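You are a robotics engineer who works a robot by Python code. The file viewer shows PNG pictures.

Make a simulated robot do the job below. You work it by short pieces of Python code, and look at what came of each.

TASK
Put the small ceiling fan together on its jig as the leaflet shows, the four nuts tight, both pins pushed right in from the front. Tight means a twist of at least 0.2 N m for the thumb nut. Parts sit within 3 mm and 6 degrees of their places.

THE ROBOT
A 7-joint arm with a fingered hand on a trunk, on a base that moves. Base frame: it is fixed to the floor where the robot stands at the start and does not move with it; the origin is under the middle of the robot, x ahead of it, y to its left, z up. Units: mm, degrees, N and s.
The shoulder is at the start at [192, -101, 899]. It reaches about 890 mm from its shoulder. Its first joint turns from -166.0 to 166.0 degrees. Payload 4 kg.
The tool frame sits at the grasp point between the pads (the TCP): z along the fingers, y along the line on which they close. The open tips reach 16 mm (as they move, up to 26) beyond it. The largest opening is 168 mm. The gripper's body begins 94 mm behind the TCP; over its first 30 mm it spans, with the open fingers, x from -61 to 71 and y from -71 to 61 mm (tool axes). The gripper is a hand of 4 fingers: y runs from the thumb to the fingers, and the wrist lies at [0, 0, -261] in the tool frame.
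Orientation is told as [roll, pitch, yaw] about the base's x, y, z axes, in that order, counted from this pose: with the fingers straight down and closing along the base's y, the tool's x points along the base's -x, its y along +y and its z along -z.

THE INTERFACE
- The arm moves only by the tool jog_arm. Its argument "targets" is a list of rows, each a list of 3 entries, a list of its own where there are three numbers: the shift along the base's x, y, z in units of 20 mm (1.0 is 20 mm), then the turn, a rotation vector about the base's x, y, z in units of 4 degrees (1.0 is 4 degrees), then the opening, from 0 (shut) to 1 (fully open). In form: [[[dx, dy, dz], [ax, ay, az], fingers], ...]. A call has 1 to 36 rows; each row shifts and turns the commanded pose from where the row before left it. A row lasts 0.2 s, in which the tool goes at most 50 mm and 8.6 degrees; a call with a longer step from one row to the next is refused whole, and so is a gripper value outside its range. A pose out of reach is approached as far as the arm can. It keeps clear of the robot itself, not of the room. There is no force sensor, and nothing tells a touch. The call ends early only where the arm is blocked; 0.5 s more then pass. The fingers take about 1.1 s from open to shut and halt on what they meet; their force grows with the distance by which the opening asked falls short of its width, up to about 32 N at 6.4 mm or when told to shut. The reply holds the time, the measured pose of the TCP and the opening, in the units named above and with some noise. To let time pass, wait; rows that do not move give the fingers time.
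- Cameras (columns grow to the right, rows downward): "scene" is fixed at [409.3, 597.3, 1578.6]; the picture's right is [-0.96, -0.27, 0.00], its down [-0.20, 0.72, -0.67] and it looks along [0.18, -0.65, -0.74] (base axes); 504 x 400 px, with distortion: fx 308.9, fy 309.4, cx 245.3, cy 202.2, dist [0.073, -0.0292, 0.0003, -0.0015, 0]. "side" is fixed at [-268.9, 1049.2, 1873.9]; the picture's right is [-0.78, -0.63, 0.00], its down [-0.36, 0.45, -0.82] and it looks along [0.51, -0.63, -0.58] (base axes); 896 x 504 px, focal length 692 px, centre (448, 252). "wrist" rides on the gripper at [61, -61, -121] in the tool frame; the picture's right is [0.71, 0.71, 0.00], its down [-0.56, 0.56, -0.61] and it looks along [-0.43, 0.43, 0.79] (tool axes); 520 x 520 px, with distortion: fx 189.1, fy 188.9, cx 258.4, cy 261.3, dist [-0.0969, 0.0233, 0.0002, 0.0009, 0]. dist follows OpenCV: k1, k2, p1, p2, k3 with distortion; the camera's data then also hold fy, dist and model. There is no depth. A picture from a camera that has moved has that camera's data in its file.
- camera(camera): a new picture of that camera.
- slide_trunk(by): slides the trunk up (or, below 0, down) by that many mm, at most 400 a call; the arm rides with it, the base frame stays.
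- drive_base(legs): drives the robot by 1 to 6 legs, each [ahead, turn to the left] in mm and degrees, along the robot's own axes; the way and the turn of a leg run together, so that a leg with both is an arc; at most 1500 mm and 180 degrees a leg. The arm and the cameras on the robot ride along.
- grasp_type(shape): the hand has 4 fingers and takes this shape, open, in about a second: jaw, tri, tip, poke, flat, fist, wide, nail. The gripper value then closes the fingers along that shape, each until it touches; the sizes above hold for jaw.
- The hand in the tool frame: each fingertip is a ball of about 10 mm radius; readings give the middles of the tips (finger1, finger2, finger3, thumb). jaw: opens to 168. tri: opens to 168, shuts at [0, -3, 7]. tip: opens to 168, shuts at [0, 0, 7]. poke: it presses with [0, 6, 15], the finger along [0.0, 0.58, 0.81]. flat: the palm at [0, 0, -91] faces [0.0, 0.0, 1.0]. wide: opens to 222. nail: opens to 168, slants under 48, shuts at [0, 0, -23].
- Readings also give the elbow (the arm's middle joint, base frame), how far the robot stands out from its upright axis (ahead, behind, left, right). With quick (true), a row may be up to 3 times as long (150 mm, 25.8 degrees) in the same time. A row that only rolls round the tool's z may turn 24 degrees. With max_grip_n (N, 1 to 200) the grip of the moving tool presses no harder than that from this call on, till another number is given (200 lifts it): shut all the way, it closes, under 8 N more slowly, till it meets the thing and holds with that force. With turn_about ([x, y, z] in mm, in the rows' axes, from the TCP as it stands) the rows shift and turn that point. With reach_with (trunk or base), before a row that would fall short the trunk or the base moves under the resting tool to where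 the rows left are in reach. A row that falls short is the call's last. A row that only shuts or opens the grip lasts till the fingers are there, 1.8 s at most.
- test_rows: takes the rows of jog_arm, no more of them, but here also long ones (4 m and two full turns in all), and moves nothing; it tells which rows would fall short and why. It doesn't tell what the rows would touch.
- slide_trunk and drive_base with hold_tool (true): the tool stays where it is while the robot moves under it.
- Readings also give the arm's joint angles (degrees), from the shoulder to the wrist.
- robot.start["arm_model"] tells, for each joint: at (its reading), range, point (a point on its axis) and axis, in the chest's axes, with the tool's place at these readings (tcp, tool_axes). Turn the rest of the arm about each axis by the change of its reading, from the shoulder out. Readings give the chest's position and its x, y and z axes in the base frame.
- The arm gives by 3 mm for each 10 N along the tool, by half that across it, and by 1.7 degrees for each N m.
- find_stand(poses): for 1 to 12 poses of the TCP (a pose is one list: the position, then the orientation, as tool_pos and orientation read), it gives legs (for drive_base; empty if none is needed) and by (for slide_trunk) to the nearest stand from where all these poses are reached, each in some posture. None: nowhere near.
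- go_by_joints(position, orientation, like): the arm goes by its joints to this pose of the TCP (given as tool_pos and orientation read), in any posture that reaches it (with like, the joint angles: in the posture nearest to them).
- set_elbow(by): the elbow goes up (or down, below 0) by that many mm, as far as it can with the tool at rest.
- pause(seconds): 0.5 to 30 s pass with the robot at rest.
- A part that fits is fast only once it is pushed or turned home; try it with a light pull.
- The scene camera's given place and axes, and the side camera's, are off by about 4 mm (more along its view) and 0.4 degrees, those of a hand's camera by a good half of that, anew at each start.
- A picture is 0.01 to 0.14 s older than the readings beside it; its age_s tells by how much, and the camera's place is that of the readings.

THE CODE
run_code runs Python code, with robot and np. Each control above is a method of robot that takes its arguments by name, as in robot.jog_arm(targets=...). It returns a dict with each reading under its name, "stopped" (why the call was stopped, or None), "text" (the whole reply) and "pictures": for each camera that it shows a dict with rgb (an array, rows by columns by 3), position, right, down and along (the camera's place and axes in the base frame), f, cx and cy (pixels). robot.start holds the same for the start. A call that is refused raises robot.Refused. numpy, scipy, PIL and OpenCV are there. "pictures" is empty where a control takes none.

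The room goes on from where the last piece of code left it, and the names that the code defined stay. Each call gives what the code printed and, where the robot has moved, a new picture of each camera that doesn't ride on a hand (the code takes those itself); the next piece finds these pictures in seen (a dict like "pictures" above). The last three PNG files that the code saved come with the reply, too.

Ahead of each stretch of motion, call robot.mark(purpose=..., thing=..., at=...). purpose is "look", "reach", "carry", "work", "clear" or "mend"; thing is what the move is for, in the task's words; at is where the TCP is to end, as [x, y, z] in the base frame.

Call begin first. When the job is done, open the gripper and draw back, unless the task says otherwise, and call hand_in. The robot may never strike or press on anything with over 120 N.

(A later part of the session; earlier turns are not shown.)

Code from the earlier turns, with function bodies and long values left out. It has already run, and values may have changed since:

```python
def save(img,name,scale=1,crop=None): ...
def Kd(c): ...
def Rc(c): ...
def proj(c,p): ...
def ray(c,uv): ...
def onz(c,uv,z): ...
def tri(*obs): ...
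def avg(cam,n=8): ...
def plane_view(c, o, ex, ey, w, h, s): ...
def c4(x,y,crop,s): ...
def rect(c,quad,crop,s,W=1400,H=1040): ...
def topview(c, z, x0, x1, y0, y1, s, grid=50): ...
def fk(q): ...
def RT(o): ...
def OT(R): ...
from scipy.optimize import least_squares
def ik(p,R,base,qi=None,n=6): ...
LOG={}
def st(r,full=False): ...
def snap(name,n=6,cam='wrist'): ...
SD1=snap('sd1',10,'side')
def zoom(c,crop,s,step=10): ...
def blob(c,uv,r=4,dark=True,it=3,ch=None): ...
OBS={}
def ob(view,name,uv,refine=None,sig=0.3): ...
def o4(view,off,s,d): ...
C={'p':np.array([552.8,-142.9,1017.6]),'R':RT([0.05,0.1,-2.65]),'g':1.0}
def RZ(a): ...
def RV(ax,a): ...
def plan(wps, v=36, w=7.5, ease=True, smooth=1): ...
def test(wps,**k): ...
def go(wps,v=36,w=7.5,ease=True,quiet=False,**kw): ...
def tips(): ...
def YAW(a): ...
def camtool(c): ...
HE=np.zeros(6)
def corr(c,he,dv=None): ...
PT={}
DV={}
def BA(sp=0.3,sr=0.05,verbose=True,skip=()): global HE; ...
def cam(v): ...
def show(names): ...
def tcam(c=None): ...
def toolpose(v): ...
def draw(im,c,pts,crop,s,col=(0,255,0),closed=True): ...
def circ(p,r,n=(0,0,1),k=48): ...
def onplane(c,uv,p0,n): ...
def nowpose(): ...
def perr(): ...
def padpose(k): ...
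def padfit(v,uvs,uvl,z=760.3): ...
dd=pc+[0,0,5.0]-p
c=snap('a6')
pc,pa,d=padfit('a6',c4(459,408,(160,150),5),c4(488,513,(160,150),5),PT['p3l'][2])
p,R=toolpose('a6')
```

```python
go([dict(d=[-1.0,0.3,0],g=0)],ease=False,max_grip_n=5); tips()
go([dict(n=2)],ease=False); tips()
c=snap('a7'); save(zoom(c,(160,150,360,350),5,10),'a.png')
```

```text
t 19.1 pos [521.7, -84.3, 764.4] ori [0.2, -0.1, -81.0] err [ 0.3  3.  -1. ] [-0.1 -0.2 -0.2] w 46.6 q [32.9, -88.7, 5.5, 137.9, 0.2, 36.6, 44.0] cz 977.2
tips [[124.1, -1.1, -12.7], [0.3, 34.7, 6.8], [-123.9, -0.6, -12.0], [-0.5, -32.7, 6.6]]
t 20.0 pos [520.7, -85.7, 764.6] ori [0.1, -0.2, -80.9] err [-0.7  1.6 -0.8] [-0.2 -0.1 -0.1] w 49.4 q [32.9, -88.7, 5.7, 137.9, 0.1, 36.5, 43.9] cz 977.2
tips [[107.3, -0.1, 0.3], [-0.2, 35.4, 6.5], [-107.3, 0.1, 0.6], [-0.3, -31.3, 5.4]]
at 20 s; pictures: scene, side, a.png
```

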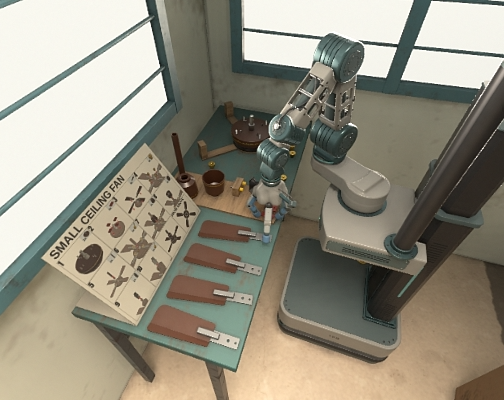

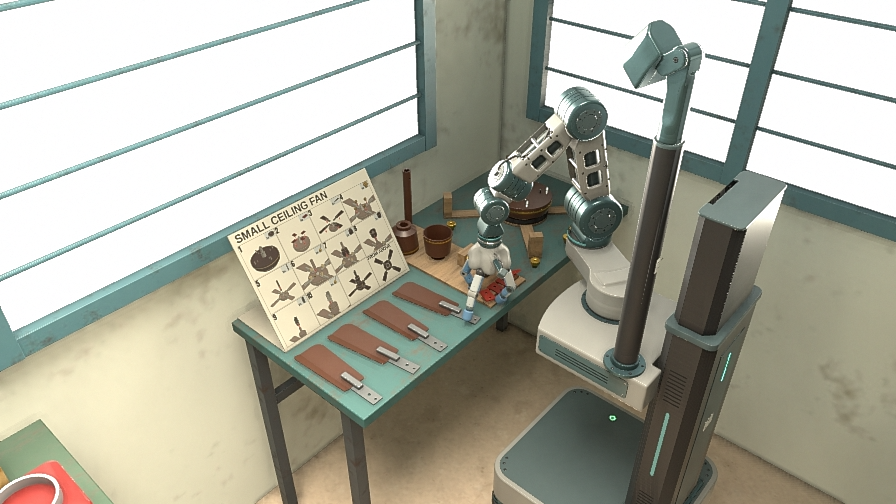

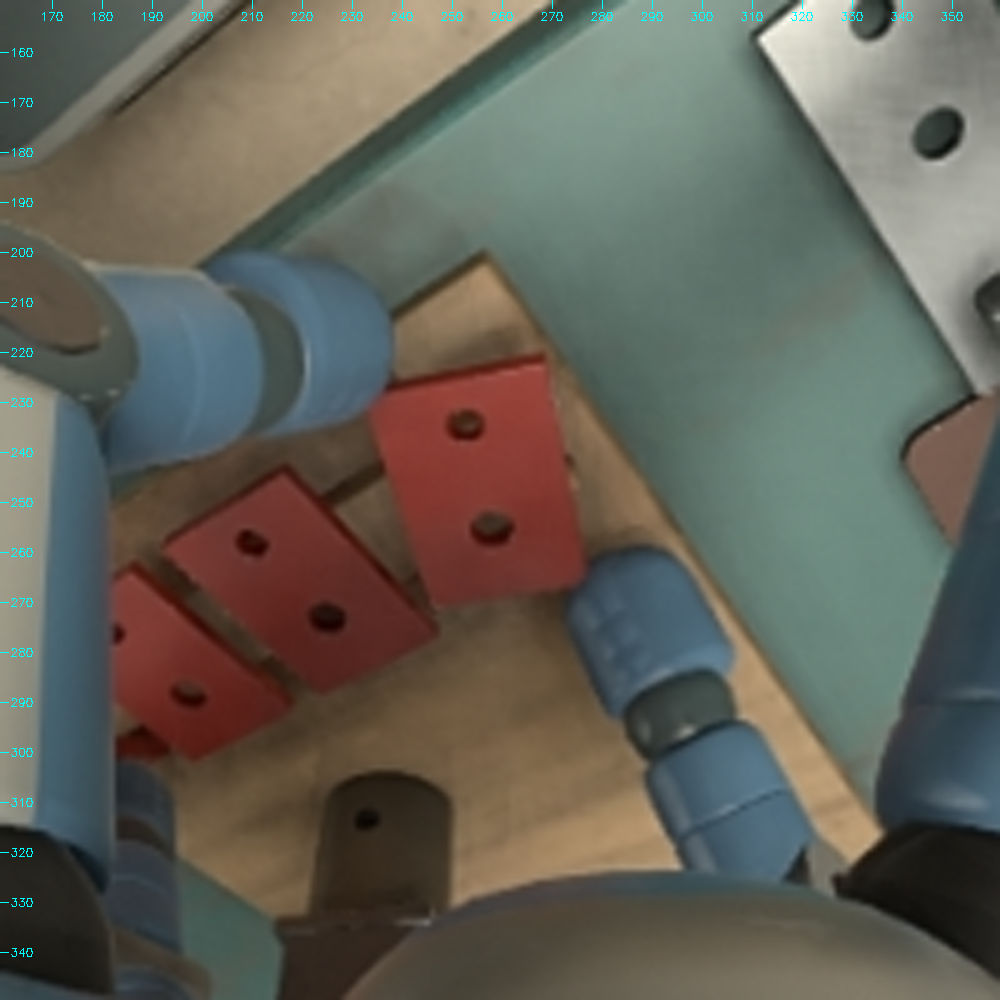

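```python
c=snap('sd4',8,'side'); save(np.hstack([zoom(c,(450,230,550,320),7),zoom(SD1,(450,230,550,320),7)]),'a.png')
save(zoom(LOG['a7'],(160,260,240,340),10,10),'b.png')
```

```text
at 20 s; pictures: a.png, b.png
```

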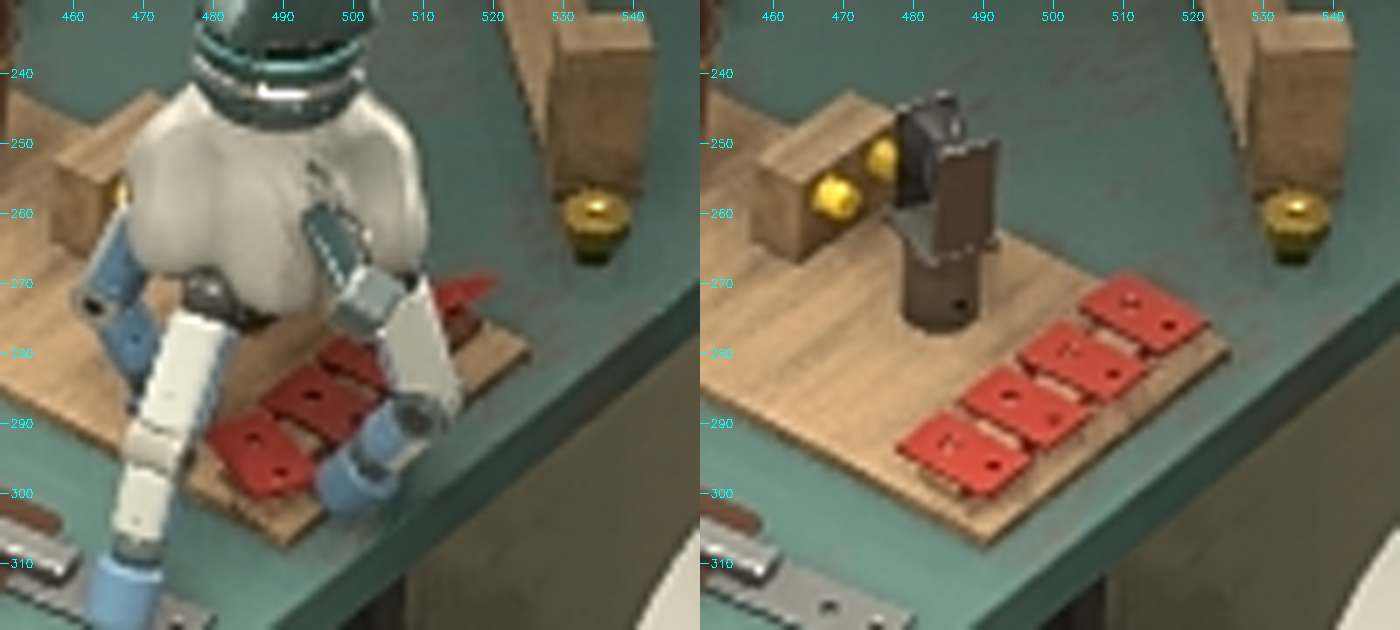

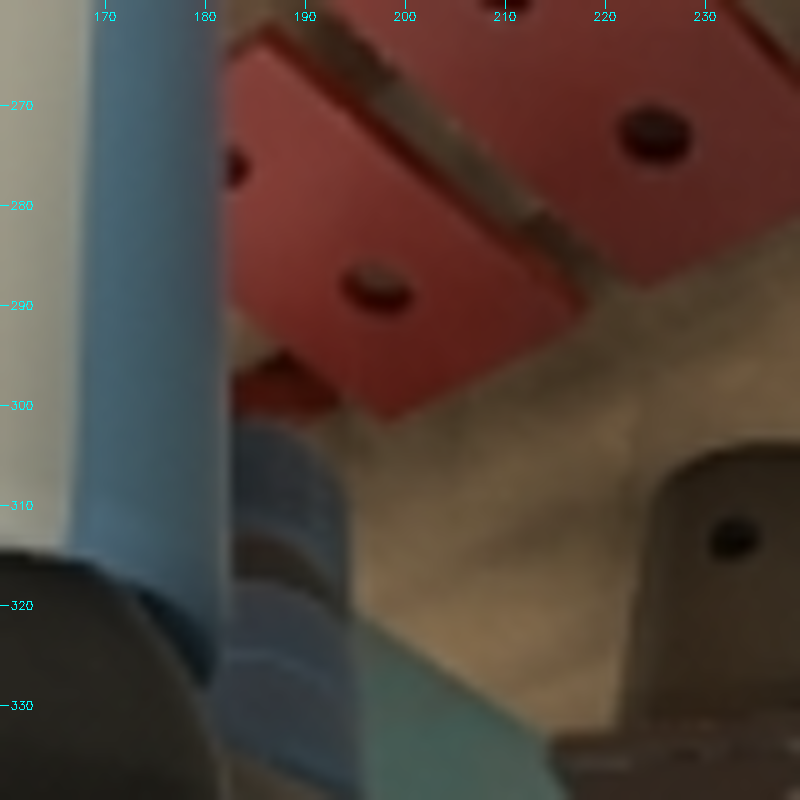

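```python
robot.mark(purpose='carry',thing='red pad',at=[735,-450,830])
go([dict(d=[0,0,10],v=2.5),dict(d=[0,0,30],v=10)],ease=False); tips()
c=snap('a8'); save(zoom(c,(140,150,360,350),5,10),'a.png')
c=snap('sd5',8,'side'); save(np.hstack([zoom(c,(450,230,550,320),7),zoom(SD1,(450,230,550,320),7)]),'b.png')
```

```text
t 21.9 pos [522.3, -85.7, 804.6] ori [-0.2, -0.1, -80.9] err [ 0.9  1.6 -0.8] [-0.1  0.2 -0.1] w 49.0 q [33.0, -88.4, -0.9, 135.4, -0.1, 45.7, 43.8] cz 977.2
tips [[102.9, -0.6, 2.1], [0.2, 34.3, 5.3], [-102.3, 0.3, 2.5], [-0.3, -31.3, 5.4]]
at 22 s; pictures: scene, side, a.png, b.png
```

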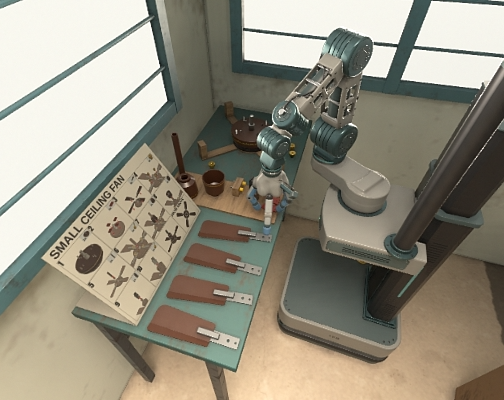

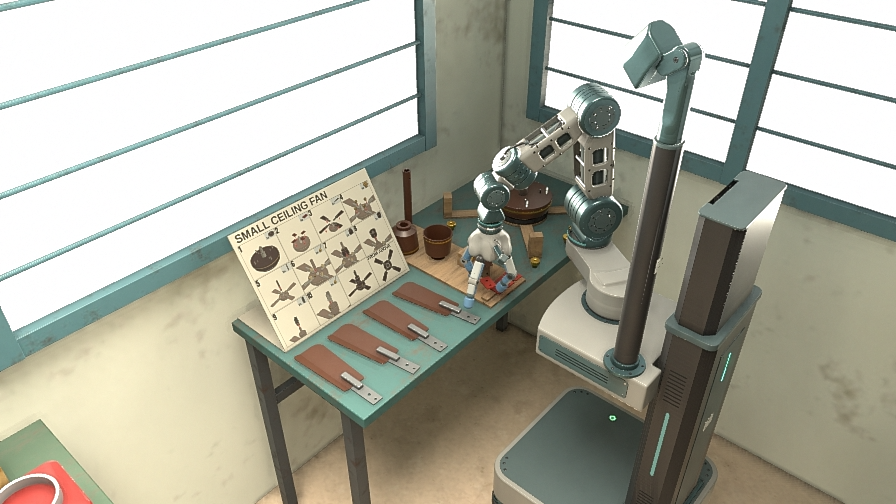

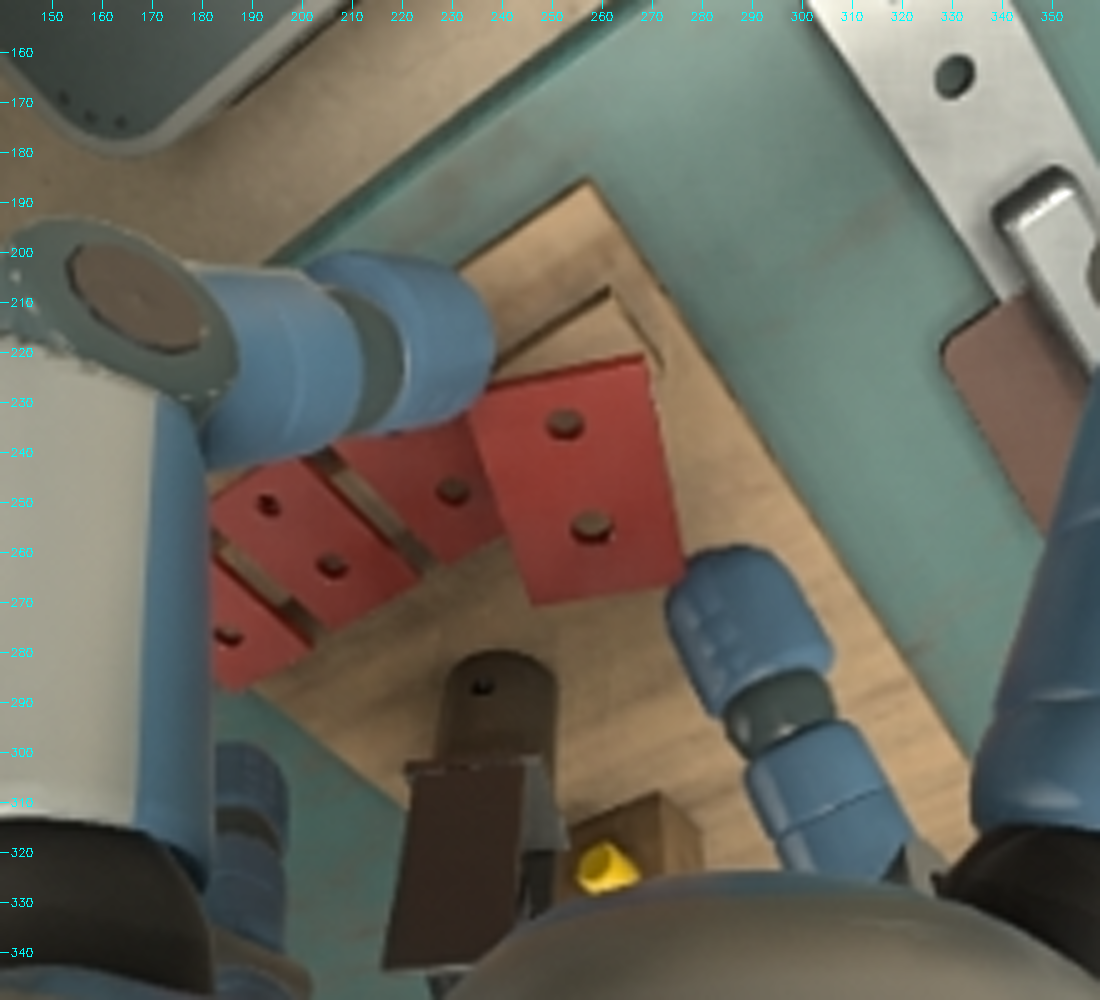

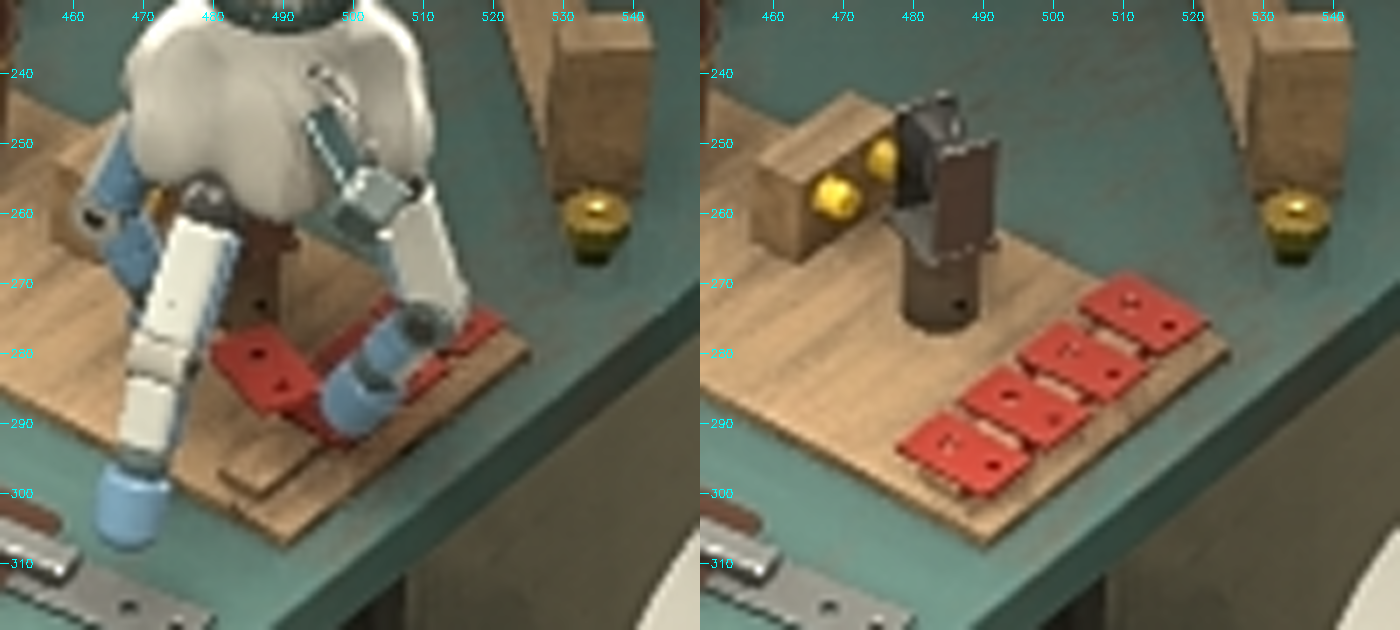

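```python
o4('a7',(160,150),5,{'p3s':(253,542),'p3l':(328,617),'p2l':(188,692),'b1l':(938,133,7.5),'board1':(486,249)})
BA(0.6,0.05,verbose=False)
c=cam('d1')
for n,uv in [('NR',(254,423)),('NL',(441,420)),('FR',(284,547)),('FL',(446,545))]: print(n,onz(c,c4(*uv,(150,160),4),825))
wp=[dict(p=[530,-110,875]),dict(p=[690,-480,905],R=YAW(-105))]
test(wp)
go(wp); tips()
c=snap('m1'); save(c['rgb'],'a.png',2)
```

```text
NR [ 636.8 -541.3  825. ]
NL [ 641.8 -441.1  825. ]
FR [ 736.2 -544.5  825. ]
FL [ 741.1 -444.3  825. ]
15 every row is in reach
fingertips at the last pose, as now bent (base frame): [[716.0, -378.0, 902.0], [722.0, -486.0, 898.0], [663.0, -576.0, 902.0], [658.0, -469.0, 898.0]]
t 25.3 pos [689.2, -477.2, 904.9] ori [0.0, -0.1, -105.0] err [-0.8  2.8 -0.1] [-0.1  0.   0. ] w 48.9 q [58.3, -41.3, 18.7, 88.4, 0.2, 72.9, -4.9] cz 978.8
tips [[102.9, -0.6, 2.1], [0.2, 34.3, 5.3], [-101.9, -0.1, 3.1], [-0.3, -31.3, 5.4]]
at 25 s; pictures: scene, side, a.png
```

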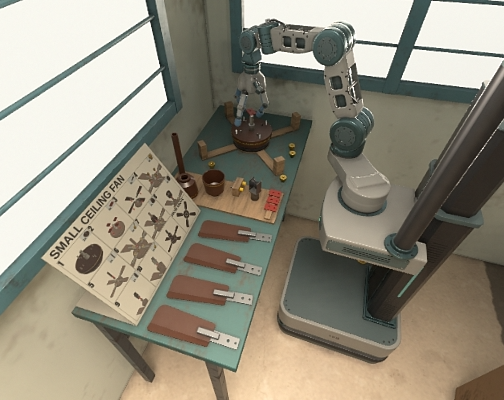

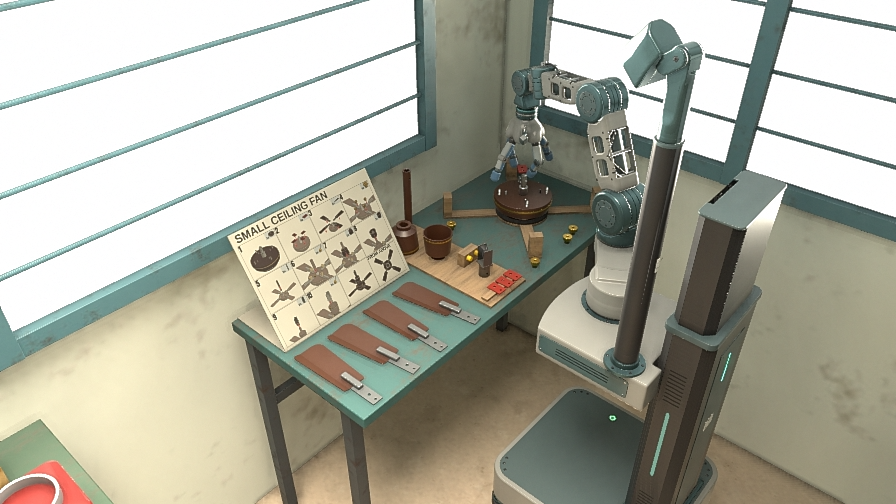

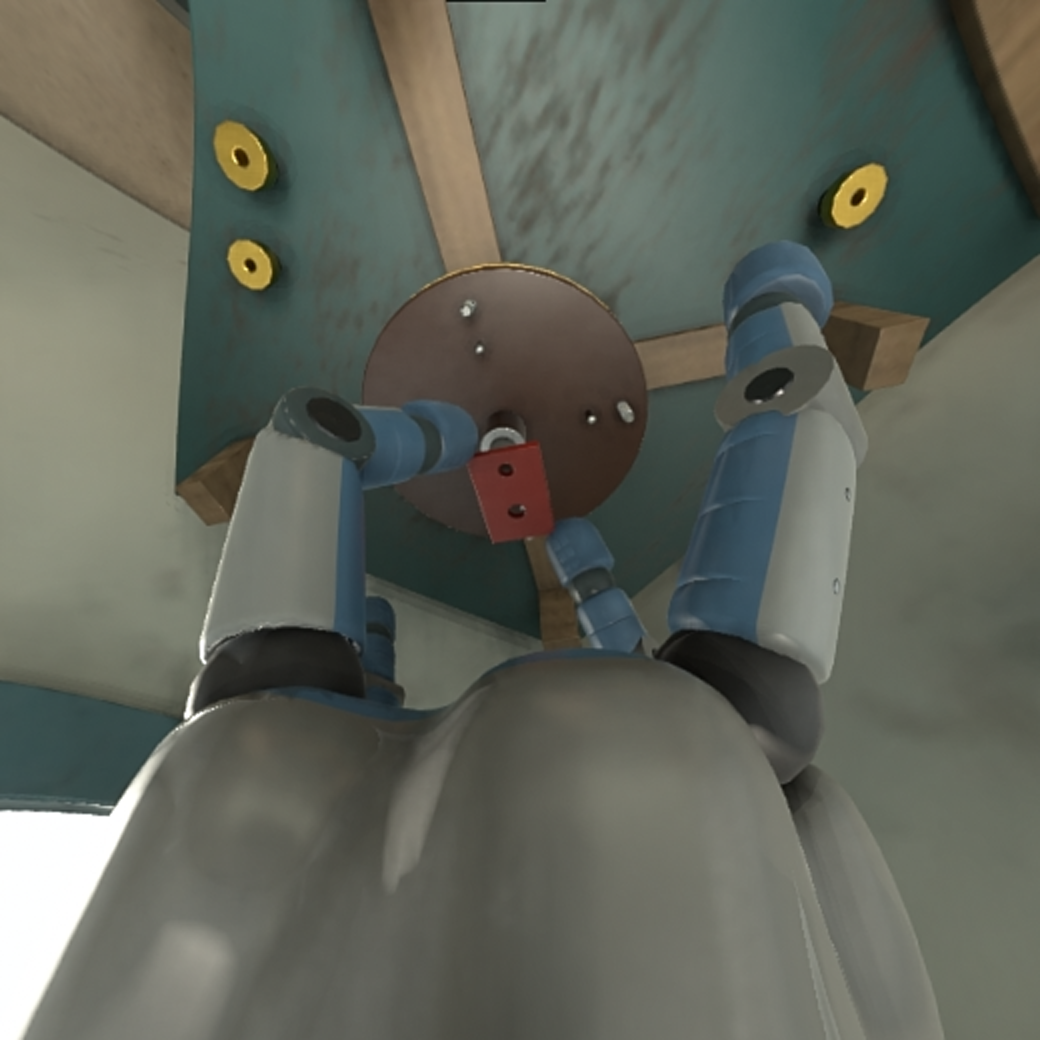

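```python
def bright(im,gain=1.0,gam=0.7): return np.clip(255*(np.clip(im/255.*gain,0,1))**gam,0,255).astype(np.uint8)
save(bright(zoom(LOG['m1'],(170,120,340,290),7,10)),'a.png')
go([dict(p=[733,-540,895]),dict(p=[733,-540,865],v=18)]); tips()
c=snap('m2',10); save(bright(zoom(c,(160,70,370,290),6,10)),'b.png')
```

```text
t 26.8 pos [730.9, -537.0, 863.3] ori [0.0, -0.2, -105.0] err [-2.1  3.  -1.7] [-0.2  0.1 -0. ] w 48.9 q [57.2, -34.8, 34.4, 72.8, 0.6, 72.8, -10.6] cz 977.7
tips [[102.9, -0.6, 2.1], [0.2, 34.3, 5.3], [-101.9, -0.1, 3.1], [-0.3, -31.3, 5.4]]
at 27 s; pictures: scene, side, a.png, b.png
```

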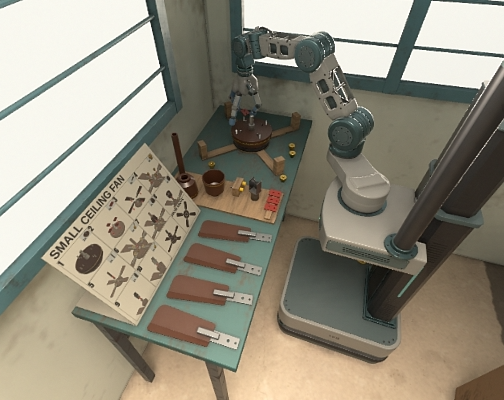

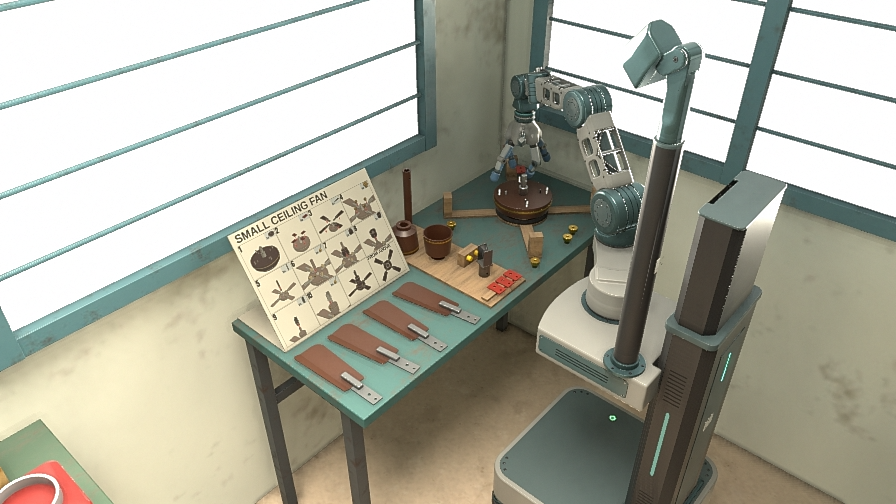

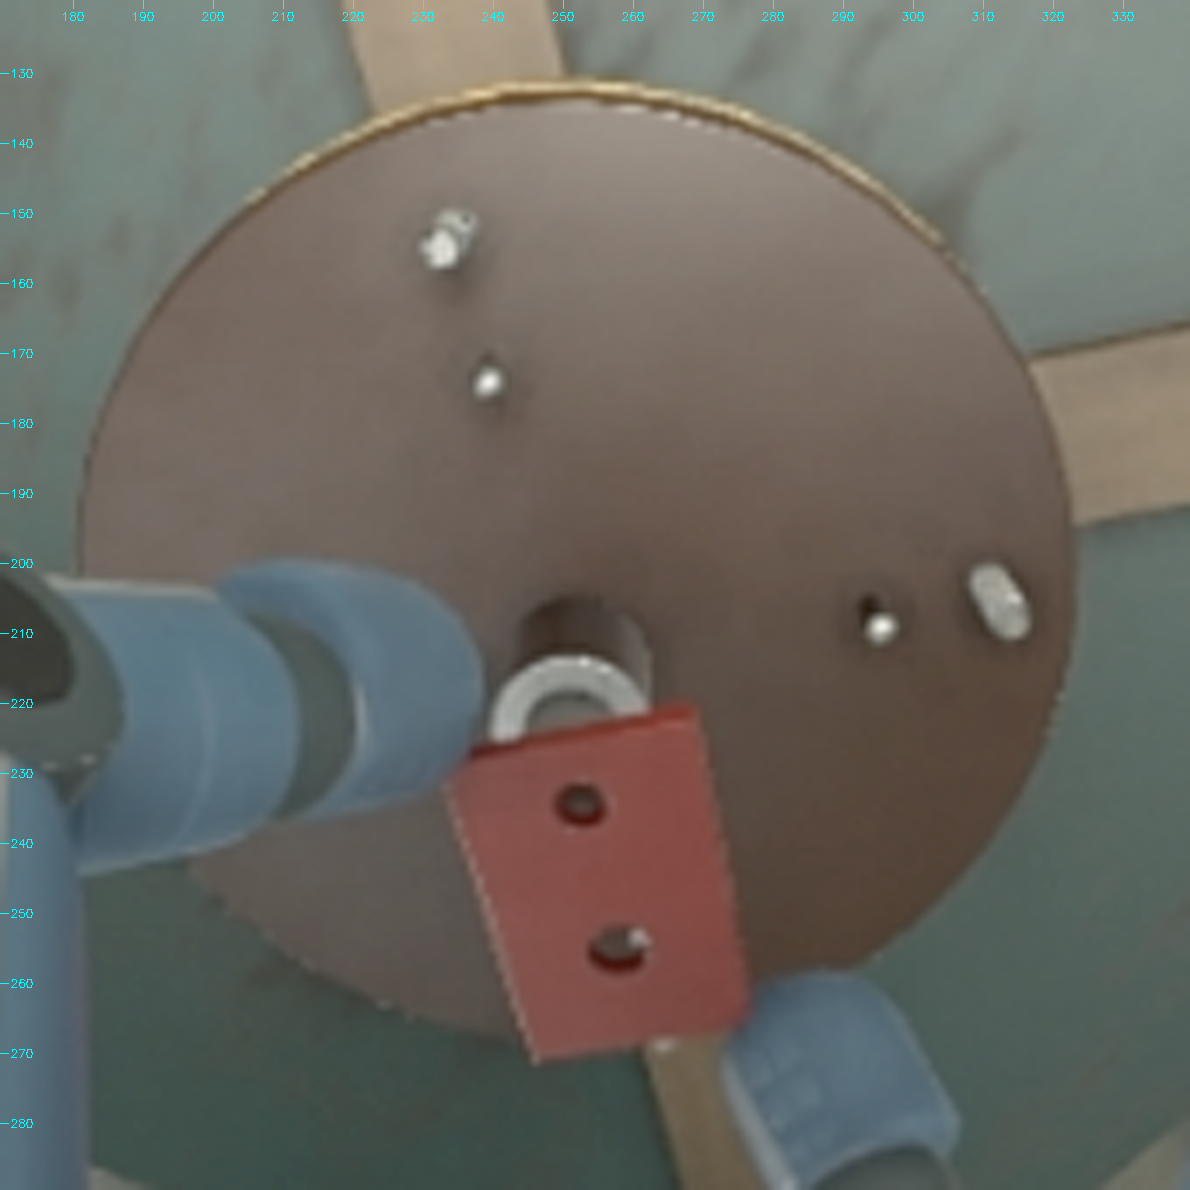

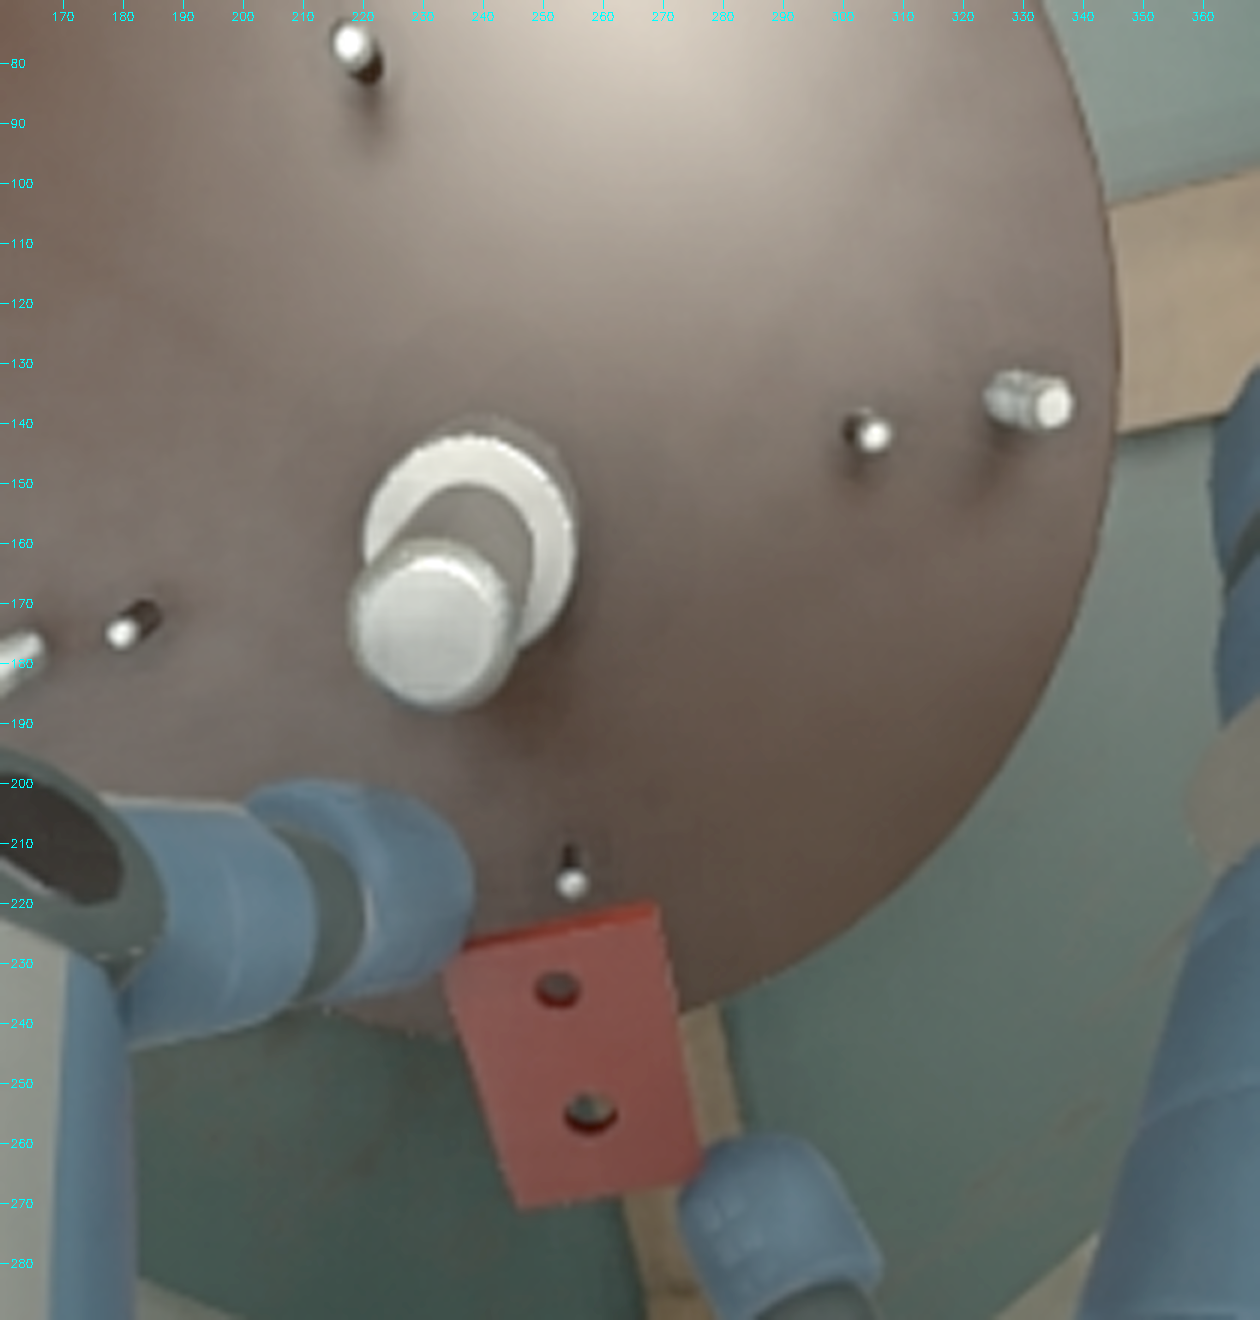

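```python
def o4b(view,off,s,d,sig=0.3):
    for n,v in d.items():
        uv=c4(v[0],v[1],off,s)
        if len(v)>2: uv=blob(LOG[view],uv,abs(v[2]),dark=v[2]>0)
        OBS.setdefault(n,{})[view]=(np.array(uv,float),sig)
o4b('m1',(170,120),7,{'sNL':(441,248),'gNL':(488,382),'gFL':(880,628),'sFL':(1010,620)})
o4b('m1',(170,120),7,{'col':(571,727),'sbFL':(990,583)},0.6)
o4b('m1',(0,0),2,{'nutB':(241,157),'nutA':(251,265),'nutC':(858,196)},0.5)
o4b('m2',(160,70),6,{'gNL':(351,44),'gFL':(874,435),'sFL':(1052,404),'gNR':(122,634),'gFR':(572,883),'spin':(431,630)})
o4b('m2',(160,70),6,{'col':(469,541),'sbFL':(1011,396),'gbNL':(367,68),'gbNR':(146,614),'gbFR':(570,855),'gbFL':(862,428)},0.6)
o4b('d1',(150,160),4,{'sNR':(254,422),'sFR':(284,547),'gNR':(284,435),'gFR':(302,526),'spin':(348,552)},0.5)
o4b('w0',(0,30),4,{'nutC':(40,697)},0.6)
ANG={'FL':45,'NL':135,'NR':-135,'FR':-45}
MP=np.array([689,-493,-2,71,51,803,825,818,865,833.]) # cx cy th rs rg zface zs zg zspin zcol
def mpts(m):
    d={'spin':np.array([m[0],m[1],m[8]]),'col':np.array([m[0],m[1],m[9]])}
    for k,a in ANG.items():
        u=np.array([np.cos(np.radians(a+m[2])),np.sin(np.radians(a+m[2]))])
        d['s'+k]=np.r_[m[:2]+m[3]*u,m[6]]; d['g'+k]=np.r_[m[:2]+m[4]*u,m[7]]
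        d['sb'+k]=np.r_[m[:2]+m[3]*u,m[5]]; d['gb'+k]=np.r_[m[:2]+m[4]*u,m[5]]
    return d
from scipy.sparse import lil_matrix
def BA(sp=0.6,sr=0.06,verbose=True,skip=()):
    global HE,MP
    mn=list(mpts(MP))
    names=[n for n,d in OBS.items() if len(d)>1 and n not in skip and n not in mn]
    alln=names+[n for n in mn if n in OBS]
    views=sorted({v for n in alln for v in OBS[n]})
    X=[PT[n] if n in PT else tri(*[(LOG[v],uv) for v,(uv,s) in OBS[n].items()])[0] for n in names]
    nv=len(views); nm=len(MP); x0=np.r_[HE,MP,np.ravel([DV.get(v,np.zeros(6)) for v in views]),np.ravel(X)]
    idx={v:[i for i,n in enumerate(alln) if v in OBS[n]] for v in views}
    UV={v:np.array([OBS[alln[i]][v][0] for i in idx[v]]) for v in views}; SG={v:np.array([OBS[alln[i]][v][1] for i in idx[v]])[:,None] for v in views}
    o=6+nm
    def f(x):
        he=x[:6]; m=mpts(x[6:o]); dv=x[o:o+6*nv].reshape(-1,6); X=np.vstack([x[o+6*nv:].reshape(-1,3)]+[m[n] for n in alln[len(names):]])
        res=[he[:3]/2.5,he[3:]/0.25,(dv[:,:3]/sp).ravel(),(dv[:,3:]/sr).ravel(),[(x[9]-x[10]-20)/0.1]]
        for j,v in enumerate(views):
            res.append(((proj(corr(LOG[v],he,dv[j]),X[idx[v]])-UV[v])/SG[v]).ravel())
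        return np.concatenate(res)
    s=least_squares(f,x0,loss='soft_l1',f_scale=1.5,max_nfev=25)
    HE=s.x[:6]; MP=s.x[6:o]; cov=np.linalg.pinv(s.jac.T@s.jac)
    for j,v in enumerate(views): DV[v]=s.x[o+6*j:o+6+6*j]
    for i,n in enumerate(names): PT[n]=s.x[o+6*nv+3*i:][:3]
    PT.update(mpts(MP))
    if verbose:
        print('HE',np.round(HE,2).tolist(),'sd',np.round(np.sqrt(np.diag(cov)[:6]),2).tolist(),'rms',np.sqrt(np.mean(s.fun**2)))
        print('MP',np.round(MP,2).tolist())
        for v in views: print(v,np.round(DV[v],2).tolist())
    return alln
names=BA(); show([n for n in names if 'm1' in OBS[n] or 'm2' in OBS[n]])
p7,R7=toolpose('a7'); z=PT['p3l'][2]
hs=R7.T@(onz(cam('a7'),c4(465,424,(160,150),5),z)-p7); hl=R7.T@(onz(cam('a7'),c4(492,527,(160,150),5),z)-p7)
print('holes in tool',hs,hl,np.linalg.norm(hl-hs))
p,R=toolpose('m2'); print(p,C['p'],p+R@hs,p+R@hl)
```

```text
HE [2.07, 1.67, 1.19, 0.26, -0.12, -0.03] sd [0.58, 1.77, 2.2, 0.1, 0.09, 0.07] rms 0.5225220276943098
MP [691.03, -493.21, -1.81, 72.13, 52.12, 808.77, 826.0, 818.73, 872.31, 830.35]
a1 [0.17, 0.15, -0.67, 0.01, 0.01, 0.02]
a2 [-0.18, -0.04, -0.32, 0.0, 0.01, 0.0]
a3 [-0.31, -0.41, 0.45, -0.02, 0.01, -0.01]
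a5 [0.66, 0.63, -0.81, 0.03, -0.01, 0.02]
a6 [-0.35, -0.23, -0.37, 0.0, 0.01, -0.02]
a7 [0.15, -0.3, 0.23, -0.01, -0.01, -0.0]
d1 [0.32, 0.35, 0.81, 0.02, -0.06, 0.0]
d2 [-0.55, 0.37, 0.36, 0.02, 0.03, -0.01]
m1 [-0.1, -0.21, 0.3, -0.01, -0.0, -0.01]
m2 [-0.09, 0.13, -0.35, 0.01, 0.03, 0.02]
w0 [0.31, -0.36, 0.28, -0.01, -0.03, -0.02]
nutA [ 511.2 -491.8  761. ] {'d1': 0.0, 'm1': 0.1}
nutB [ 500.  -441.9  761.6] {'d1': 0.0, 'm1': 0.0}
nutC [ 801.3 -285.8  761.6] {'m1': 0.1, 'w0': 0.2}
spin [ 691.  -493.2  872.3] {'m2': 0.3, 'd1': 0.2}
col [ 691.  -493.2  830.4] {'m1': 0.3, 'm2': 1.3}
sFL [ 743.6 -443.8  826. ] {'d1': 0.6, 'd2': 0.4, 'm1': 0.3, 'm2': 0.3}
gFL [ 729.  -457.5  818.7] {'d1': 0.4, 'd2': 0.9, 'm1': 0.1, 'm2': 0.0}
sbFL [ 743.6 -443.8  808.8] {'m1': 0.5, 'm2': 0.6}
gbFL [ 729.  -457.5  808.8] {'m2': 0.5}
sNL [ 641.7 -440.6  826. ] {'d1': 0.2, 'd2': 0.5, 'm1': 0.0}
gNL [ 655.4 -455.2  818.7] {'d1': 0.4, 'd2': 0.2, 'm1': 0.2, 'm2': 0.3}
gbNL [ 655.4 -455.2  808.8] {'m2': 1.5}
gNR [ 653.  -528.9  818.7] {'m2': 0.3, 'd1': 0.1}
gbNR [ 653.  -528.9  808.8] {'m2': 0.3}
gFR [ 726.7 -531.2  818.7] {'m2': 0.1, 'd1': 0.3}
gbFR [ 726.7 -531.2  808.8] {'m2': 0.7}
holes in tool [ 6.7 -9.6  4.6] [-4.1  7.1  4.7] 19.844692346582757
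[ 731.  -537.2  863.6] [ 733. -540.  865.] [ 723.5 -528.2  858.9] [ 736.8 -543.   858.9]
at 27 s; pictures: none, as the robot has not moved
```

```python
def register(v,extra={},sp=0.7,sr=0.07,auto=True,names=None,verbose=True):
    c=LOG[v]; DV[v]=np.zeros(6); obs=dict(extra)
    for it in range(2):
        if auto:
            for n in (names or []):
                cc=cam(v); uv=proj(cc,PT[n])[0]; dist=np.linalg.norm(PT[n]-cc['position'])
                r=(2.0 if n[0]=='g' else 3.2)*189/dist+1.3
                obs[n]=(PT[n],blob(c,uv,r,dark=False),0.3)
        X=np.array([o[0] for o in obs.values()]); U=np.array([o[1] for o in obs.values()]); sg=np.array([o[2] for o in obs.values()])[:,None]
        s=least_squares(lambda d: np.r_[d[:3]/sp,d[3:]/sr,((proj(corr(c,HE,d),X)-U)/sg).ravel()],np.zeros(6),loss='soft_l1')
        DV[v]=s.x
    if verbose: print('reg',np.round(s.x,2).tolist(),{n:np.round(proj(cam(v),o[0])[0]-o[1],1).tolist() for n,o in obs.items()})
    return toolpose(v)
def overlay_motor(im,c,crop,s):
    for k in ANG:
        draw(im,c,circ(PT['s'+k],3),crop,s); draw(im,c,circ(PT['g'+k],2),crop,s)
    draw(im,c,circ(PT['spin'],8),crop,s); draw(im,c,circ(PT['col'],13),crop,s); draw(im,c,circ([MP[0],MP[1],MP[5]],88,k=200),crop,s)
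def align(p,R,hs,hl,k,zl):
    # shift and turn that put the holes over peg and stud k, the large hole's top at height zl
    a,b=p+R@hs,p+R@hl; g,s_=PT['g'+k],PT['s'+k]
    da=np.degrees(np.arctan2(*(s_-g)[[1,0]])-np.arctan2(*(b-a)[[1,0]])); da=(da+180)%360-180
    R2=RZ(da)@R; mid=0.35*hs+0.65*hl; t=0.35*g+0.65*s_
    p2=t-R2@mid; p2[2]=zl-(R2@hl)[2]
    return p2-p,da
p,R=toolpose('m2'); d,da=align(p,R,hs,hl,'FR',831.5); print(d,da)
go([dict(d=d,turn=da,v=12),dict(n=1)],ease=False)
c=snap('m3',10)
p,R=register('m3',names=['gFL','gNR'])
print(p,C['p'],align(p,R,hs,hl,'FR',831.5))
crop=(130,60,380,300); im=bright(zoom(c,crop,5,10)); overlay_motor(im,cam('m3'),crop,5)
t=tcam(); draw(im,t,circ(hs,3),crop,5,(255,255,0)); draw(im,t,circ(hl,3.75),crop,5,(255,255,0))
save(im,'a.png'); save(bright(zoom(c,(230,210,290,280),14,10)),'b.png')
```

```text
[  3.4  -2.9 -27.4] 1.3124601654553487
t 27.9 pos [734.1, -539.8, 836.9] ori [0.0, -0.1, -103.7] err [-2.3  3.1 -0.7] [-0.1  0.  -0. ] w 48.7 q [57.1, -34.6, 37.1, 73.7, 0.4, 69.3, -11.8] cz 977.7
reg [0.59, -0.7, -1.51, -0.01, -0.01, 0.02] {'gFL': [-0.1, -0.0], 'gNR': [0.2, 0.1]}
[ 735.2 -540.3  837. ] [ 736.4 -542.9  837.6] (array([-0.7,  0.2, -0.9]), np.float64(0.04616612823318178))
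at 28 s; pictures: scene, side, a.png, b.png
```

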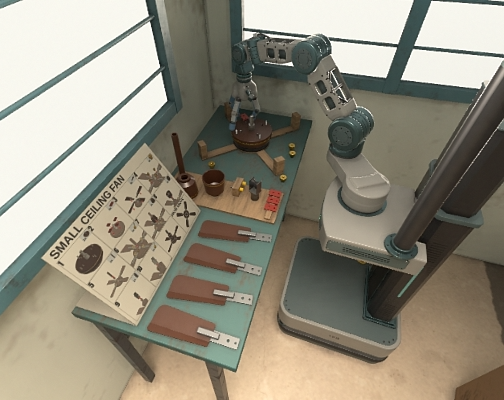

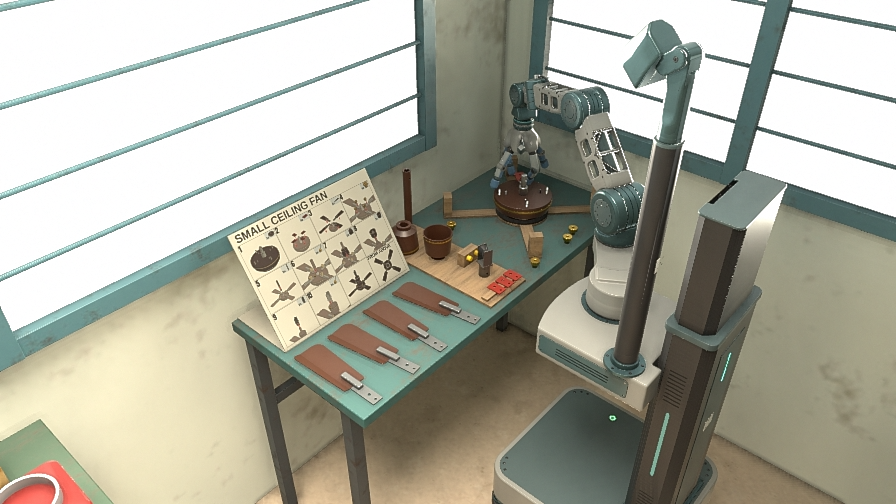

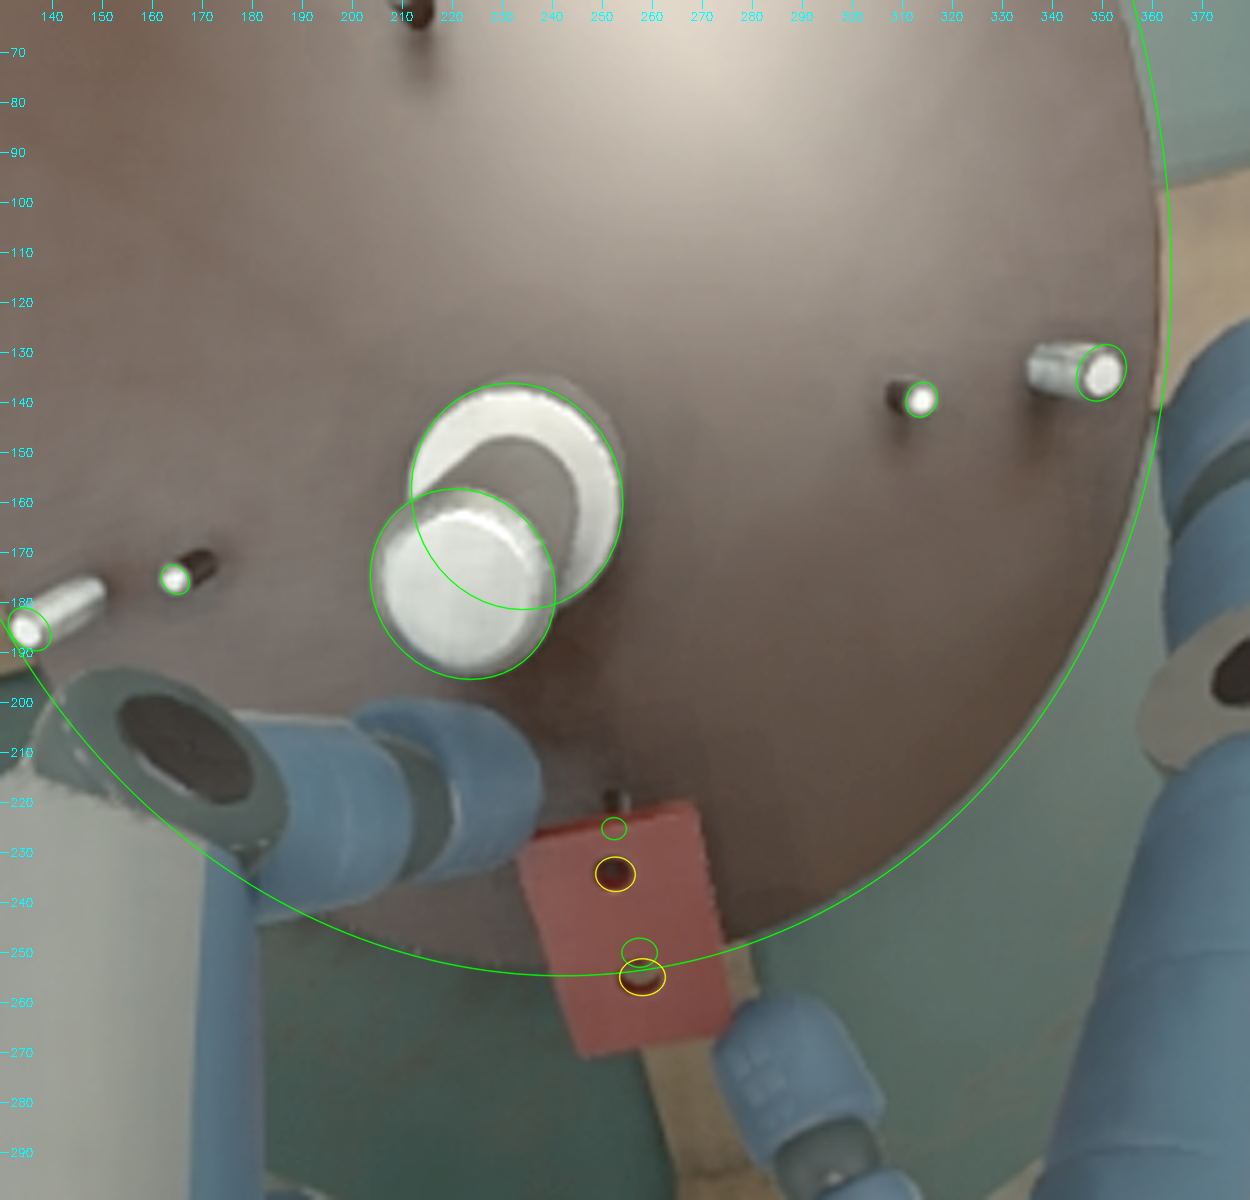

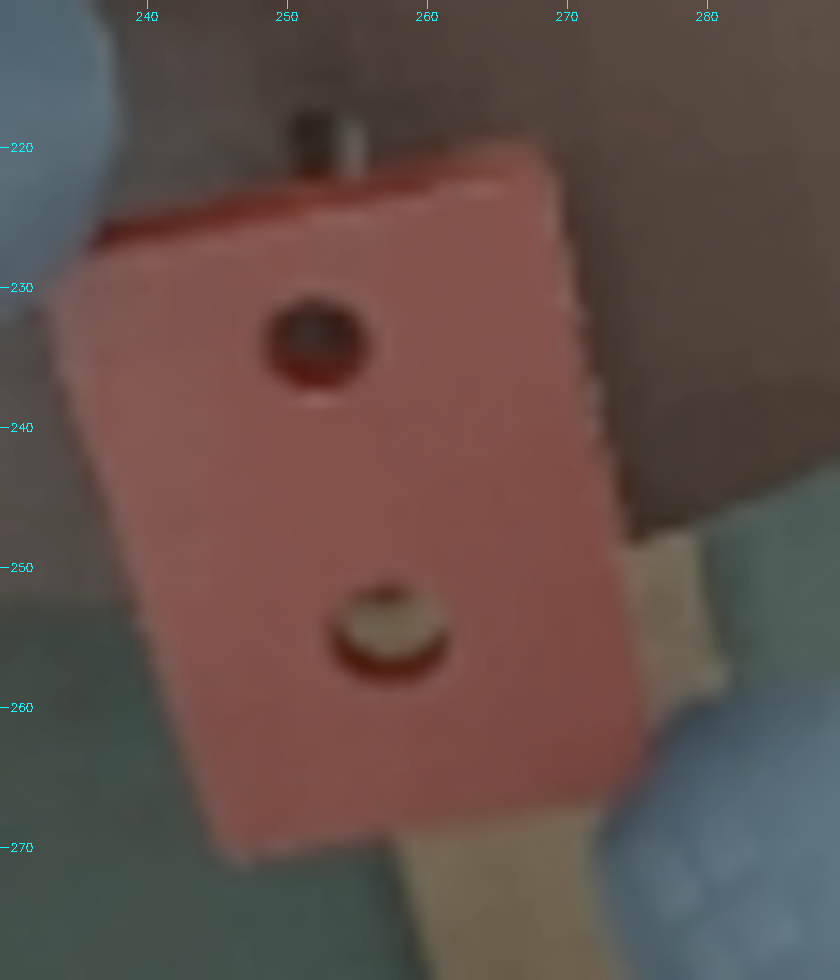

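```python
t=tcam()
hs=onplane(t,(252.1,234.1),(0,0,4.6),(0,0,1)); hl=onplane(t,(257.3,254.8),(0,0,4.7),(0,0,1)); print(hs,hl)
d,da=align(p,R,hs,hl,'FR',830.0); print(d,da)
go([dict(d=d,turn=da,n=2),dict(d=[0,0,-6],v=3)],ease=False); tips()
c=snap('m4',8)
p,R=register('m4',names=['gFL','gNR','sFL'])
print(p,C['p'],align(p,R,hs,hl,'FR',819))
save(bright(zoom(c,(230,210,290,280),14,10)),'b.png')
```

```text
[  6.7 -10.    4.6] [-4.4  6.5  4.7]
[-0.2  0.3 -2.3] 0.6549351846555851
t 29.1 pos [735.6, -541.0, 828.9] ori [-0.1, -0.1, -102.9] err [-0.7  1.7 -0.3] [-0.1  0.1  0.1] w 48.7 q [57.3, -34.8, 37.7, 74.3, 0.3, 68.0, -12.5] cz 977.7
tips [[102.9, -0.6, 2.1], [0.2, 34.3, 5.3], [-101.9, -0.1, 3.1], [0.3, -32.7, 7.6]]
reg [0.44, 0.79, -0.19, 0.02, -0.01, -0.0] {'gFL': [-0.3, -0.2], 'gNR': [0.1, -0.1], 'sFL': [0.3, 0.2]}
[ 735.7 -540.4  828.7] [ 736.3 -542.7  829.2] (array([-0.7,  0.4, -5. ]), np.float64(-0.09521382540600598))
at 29 s; pictures: scene, side, b.png
```

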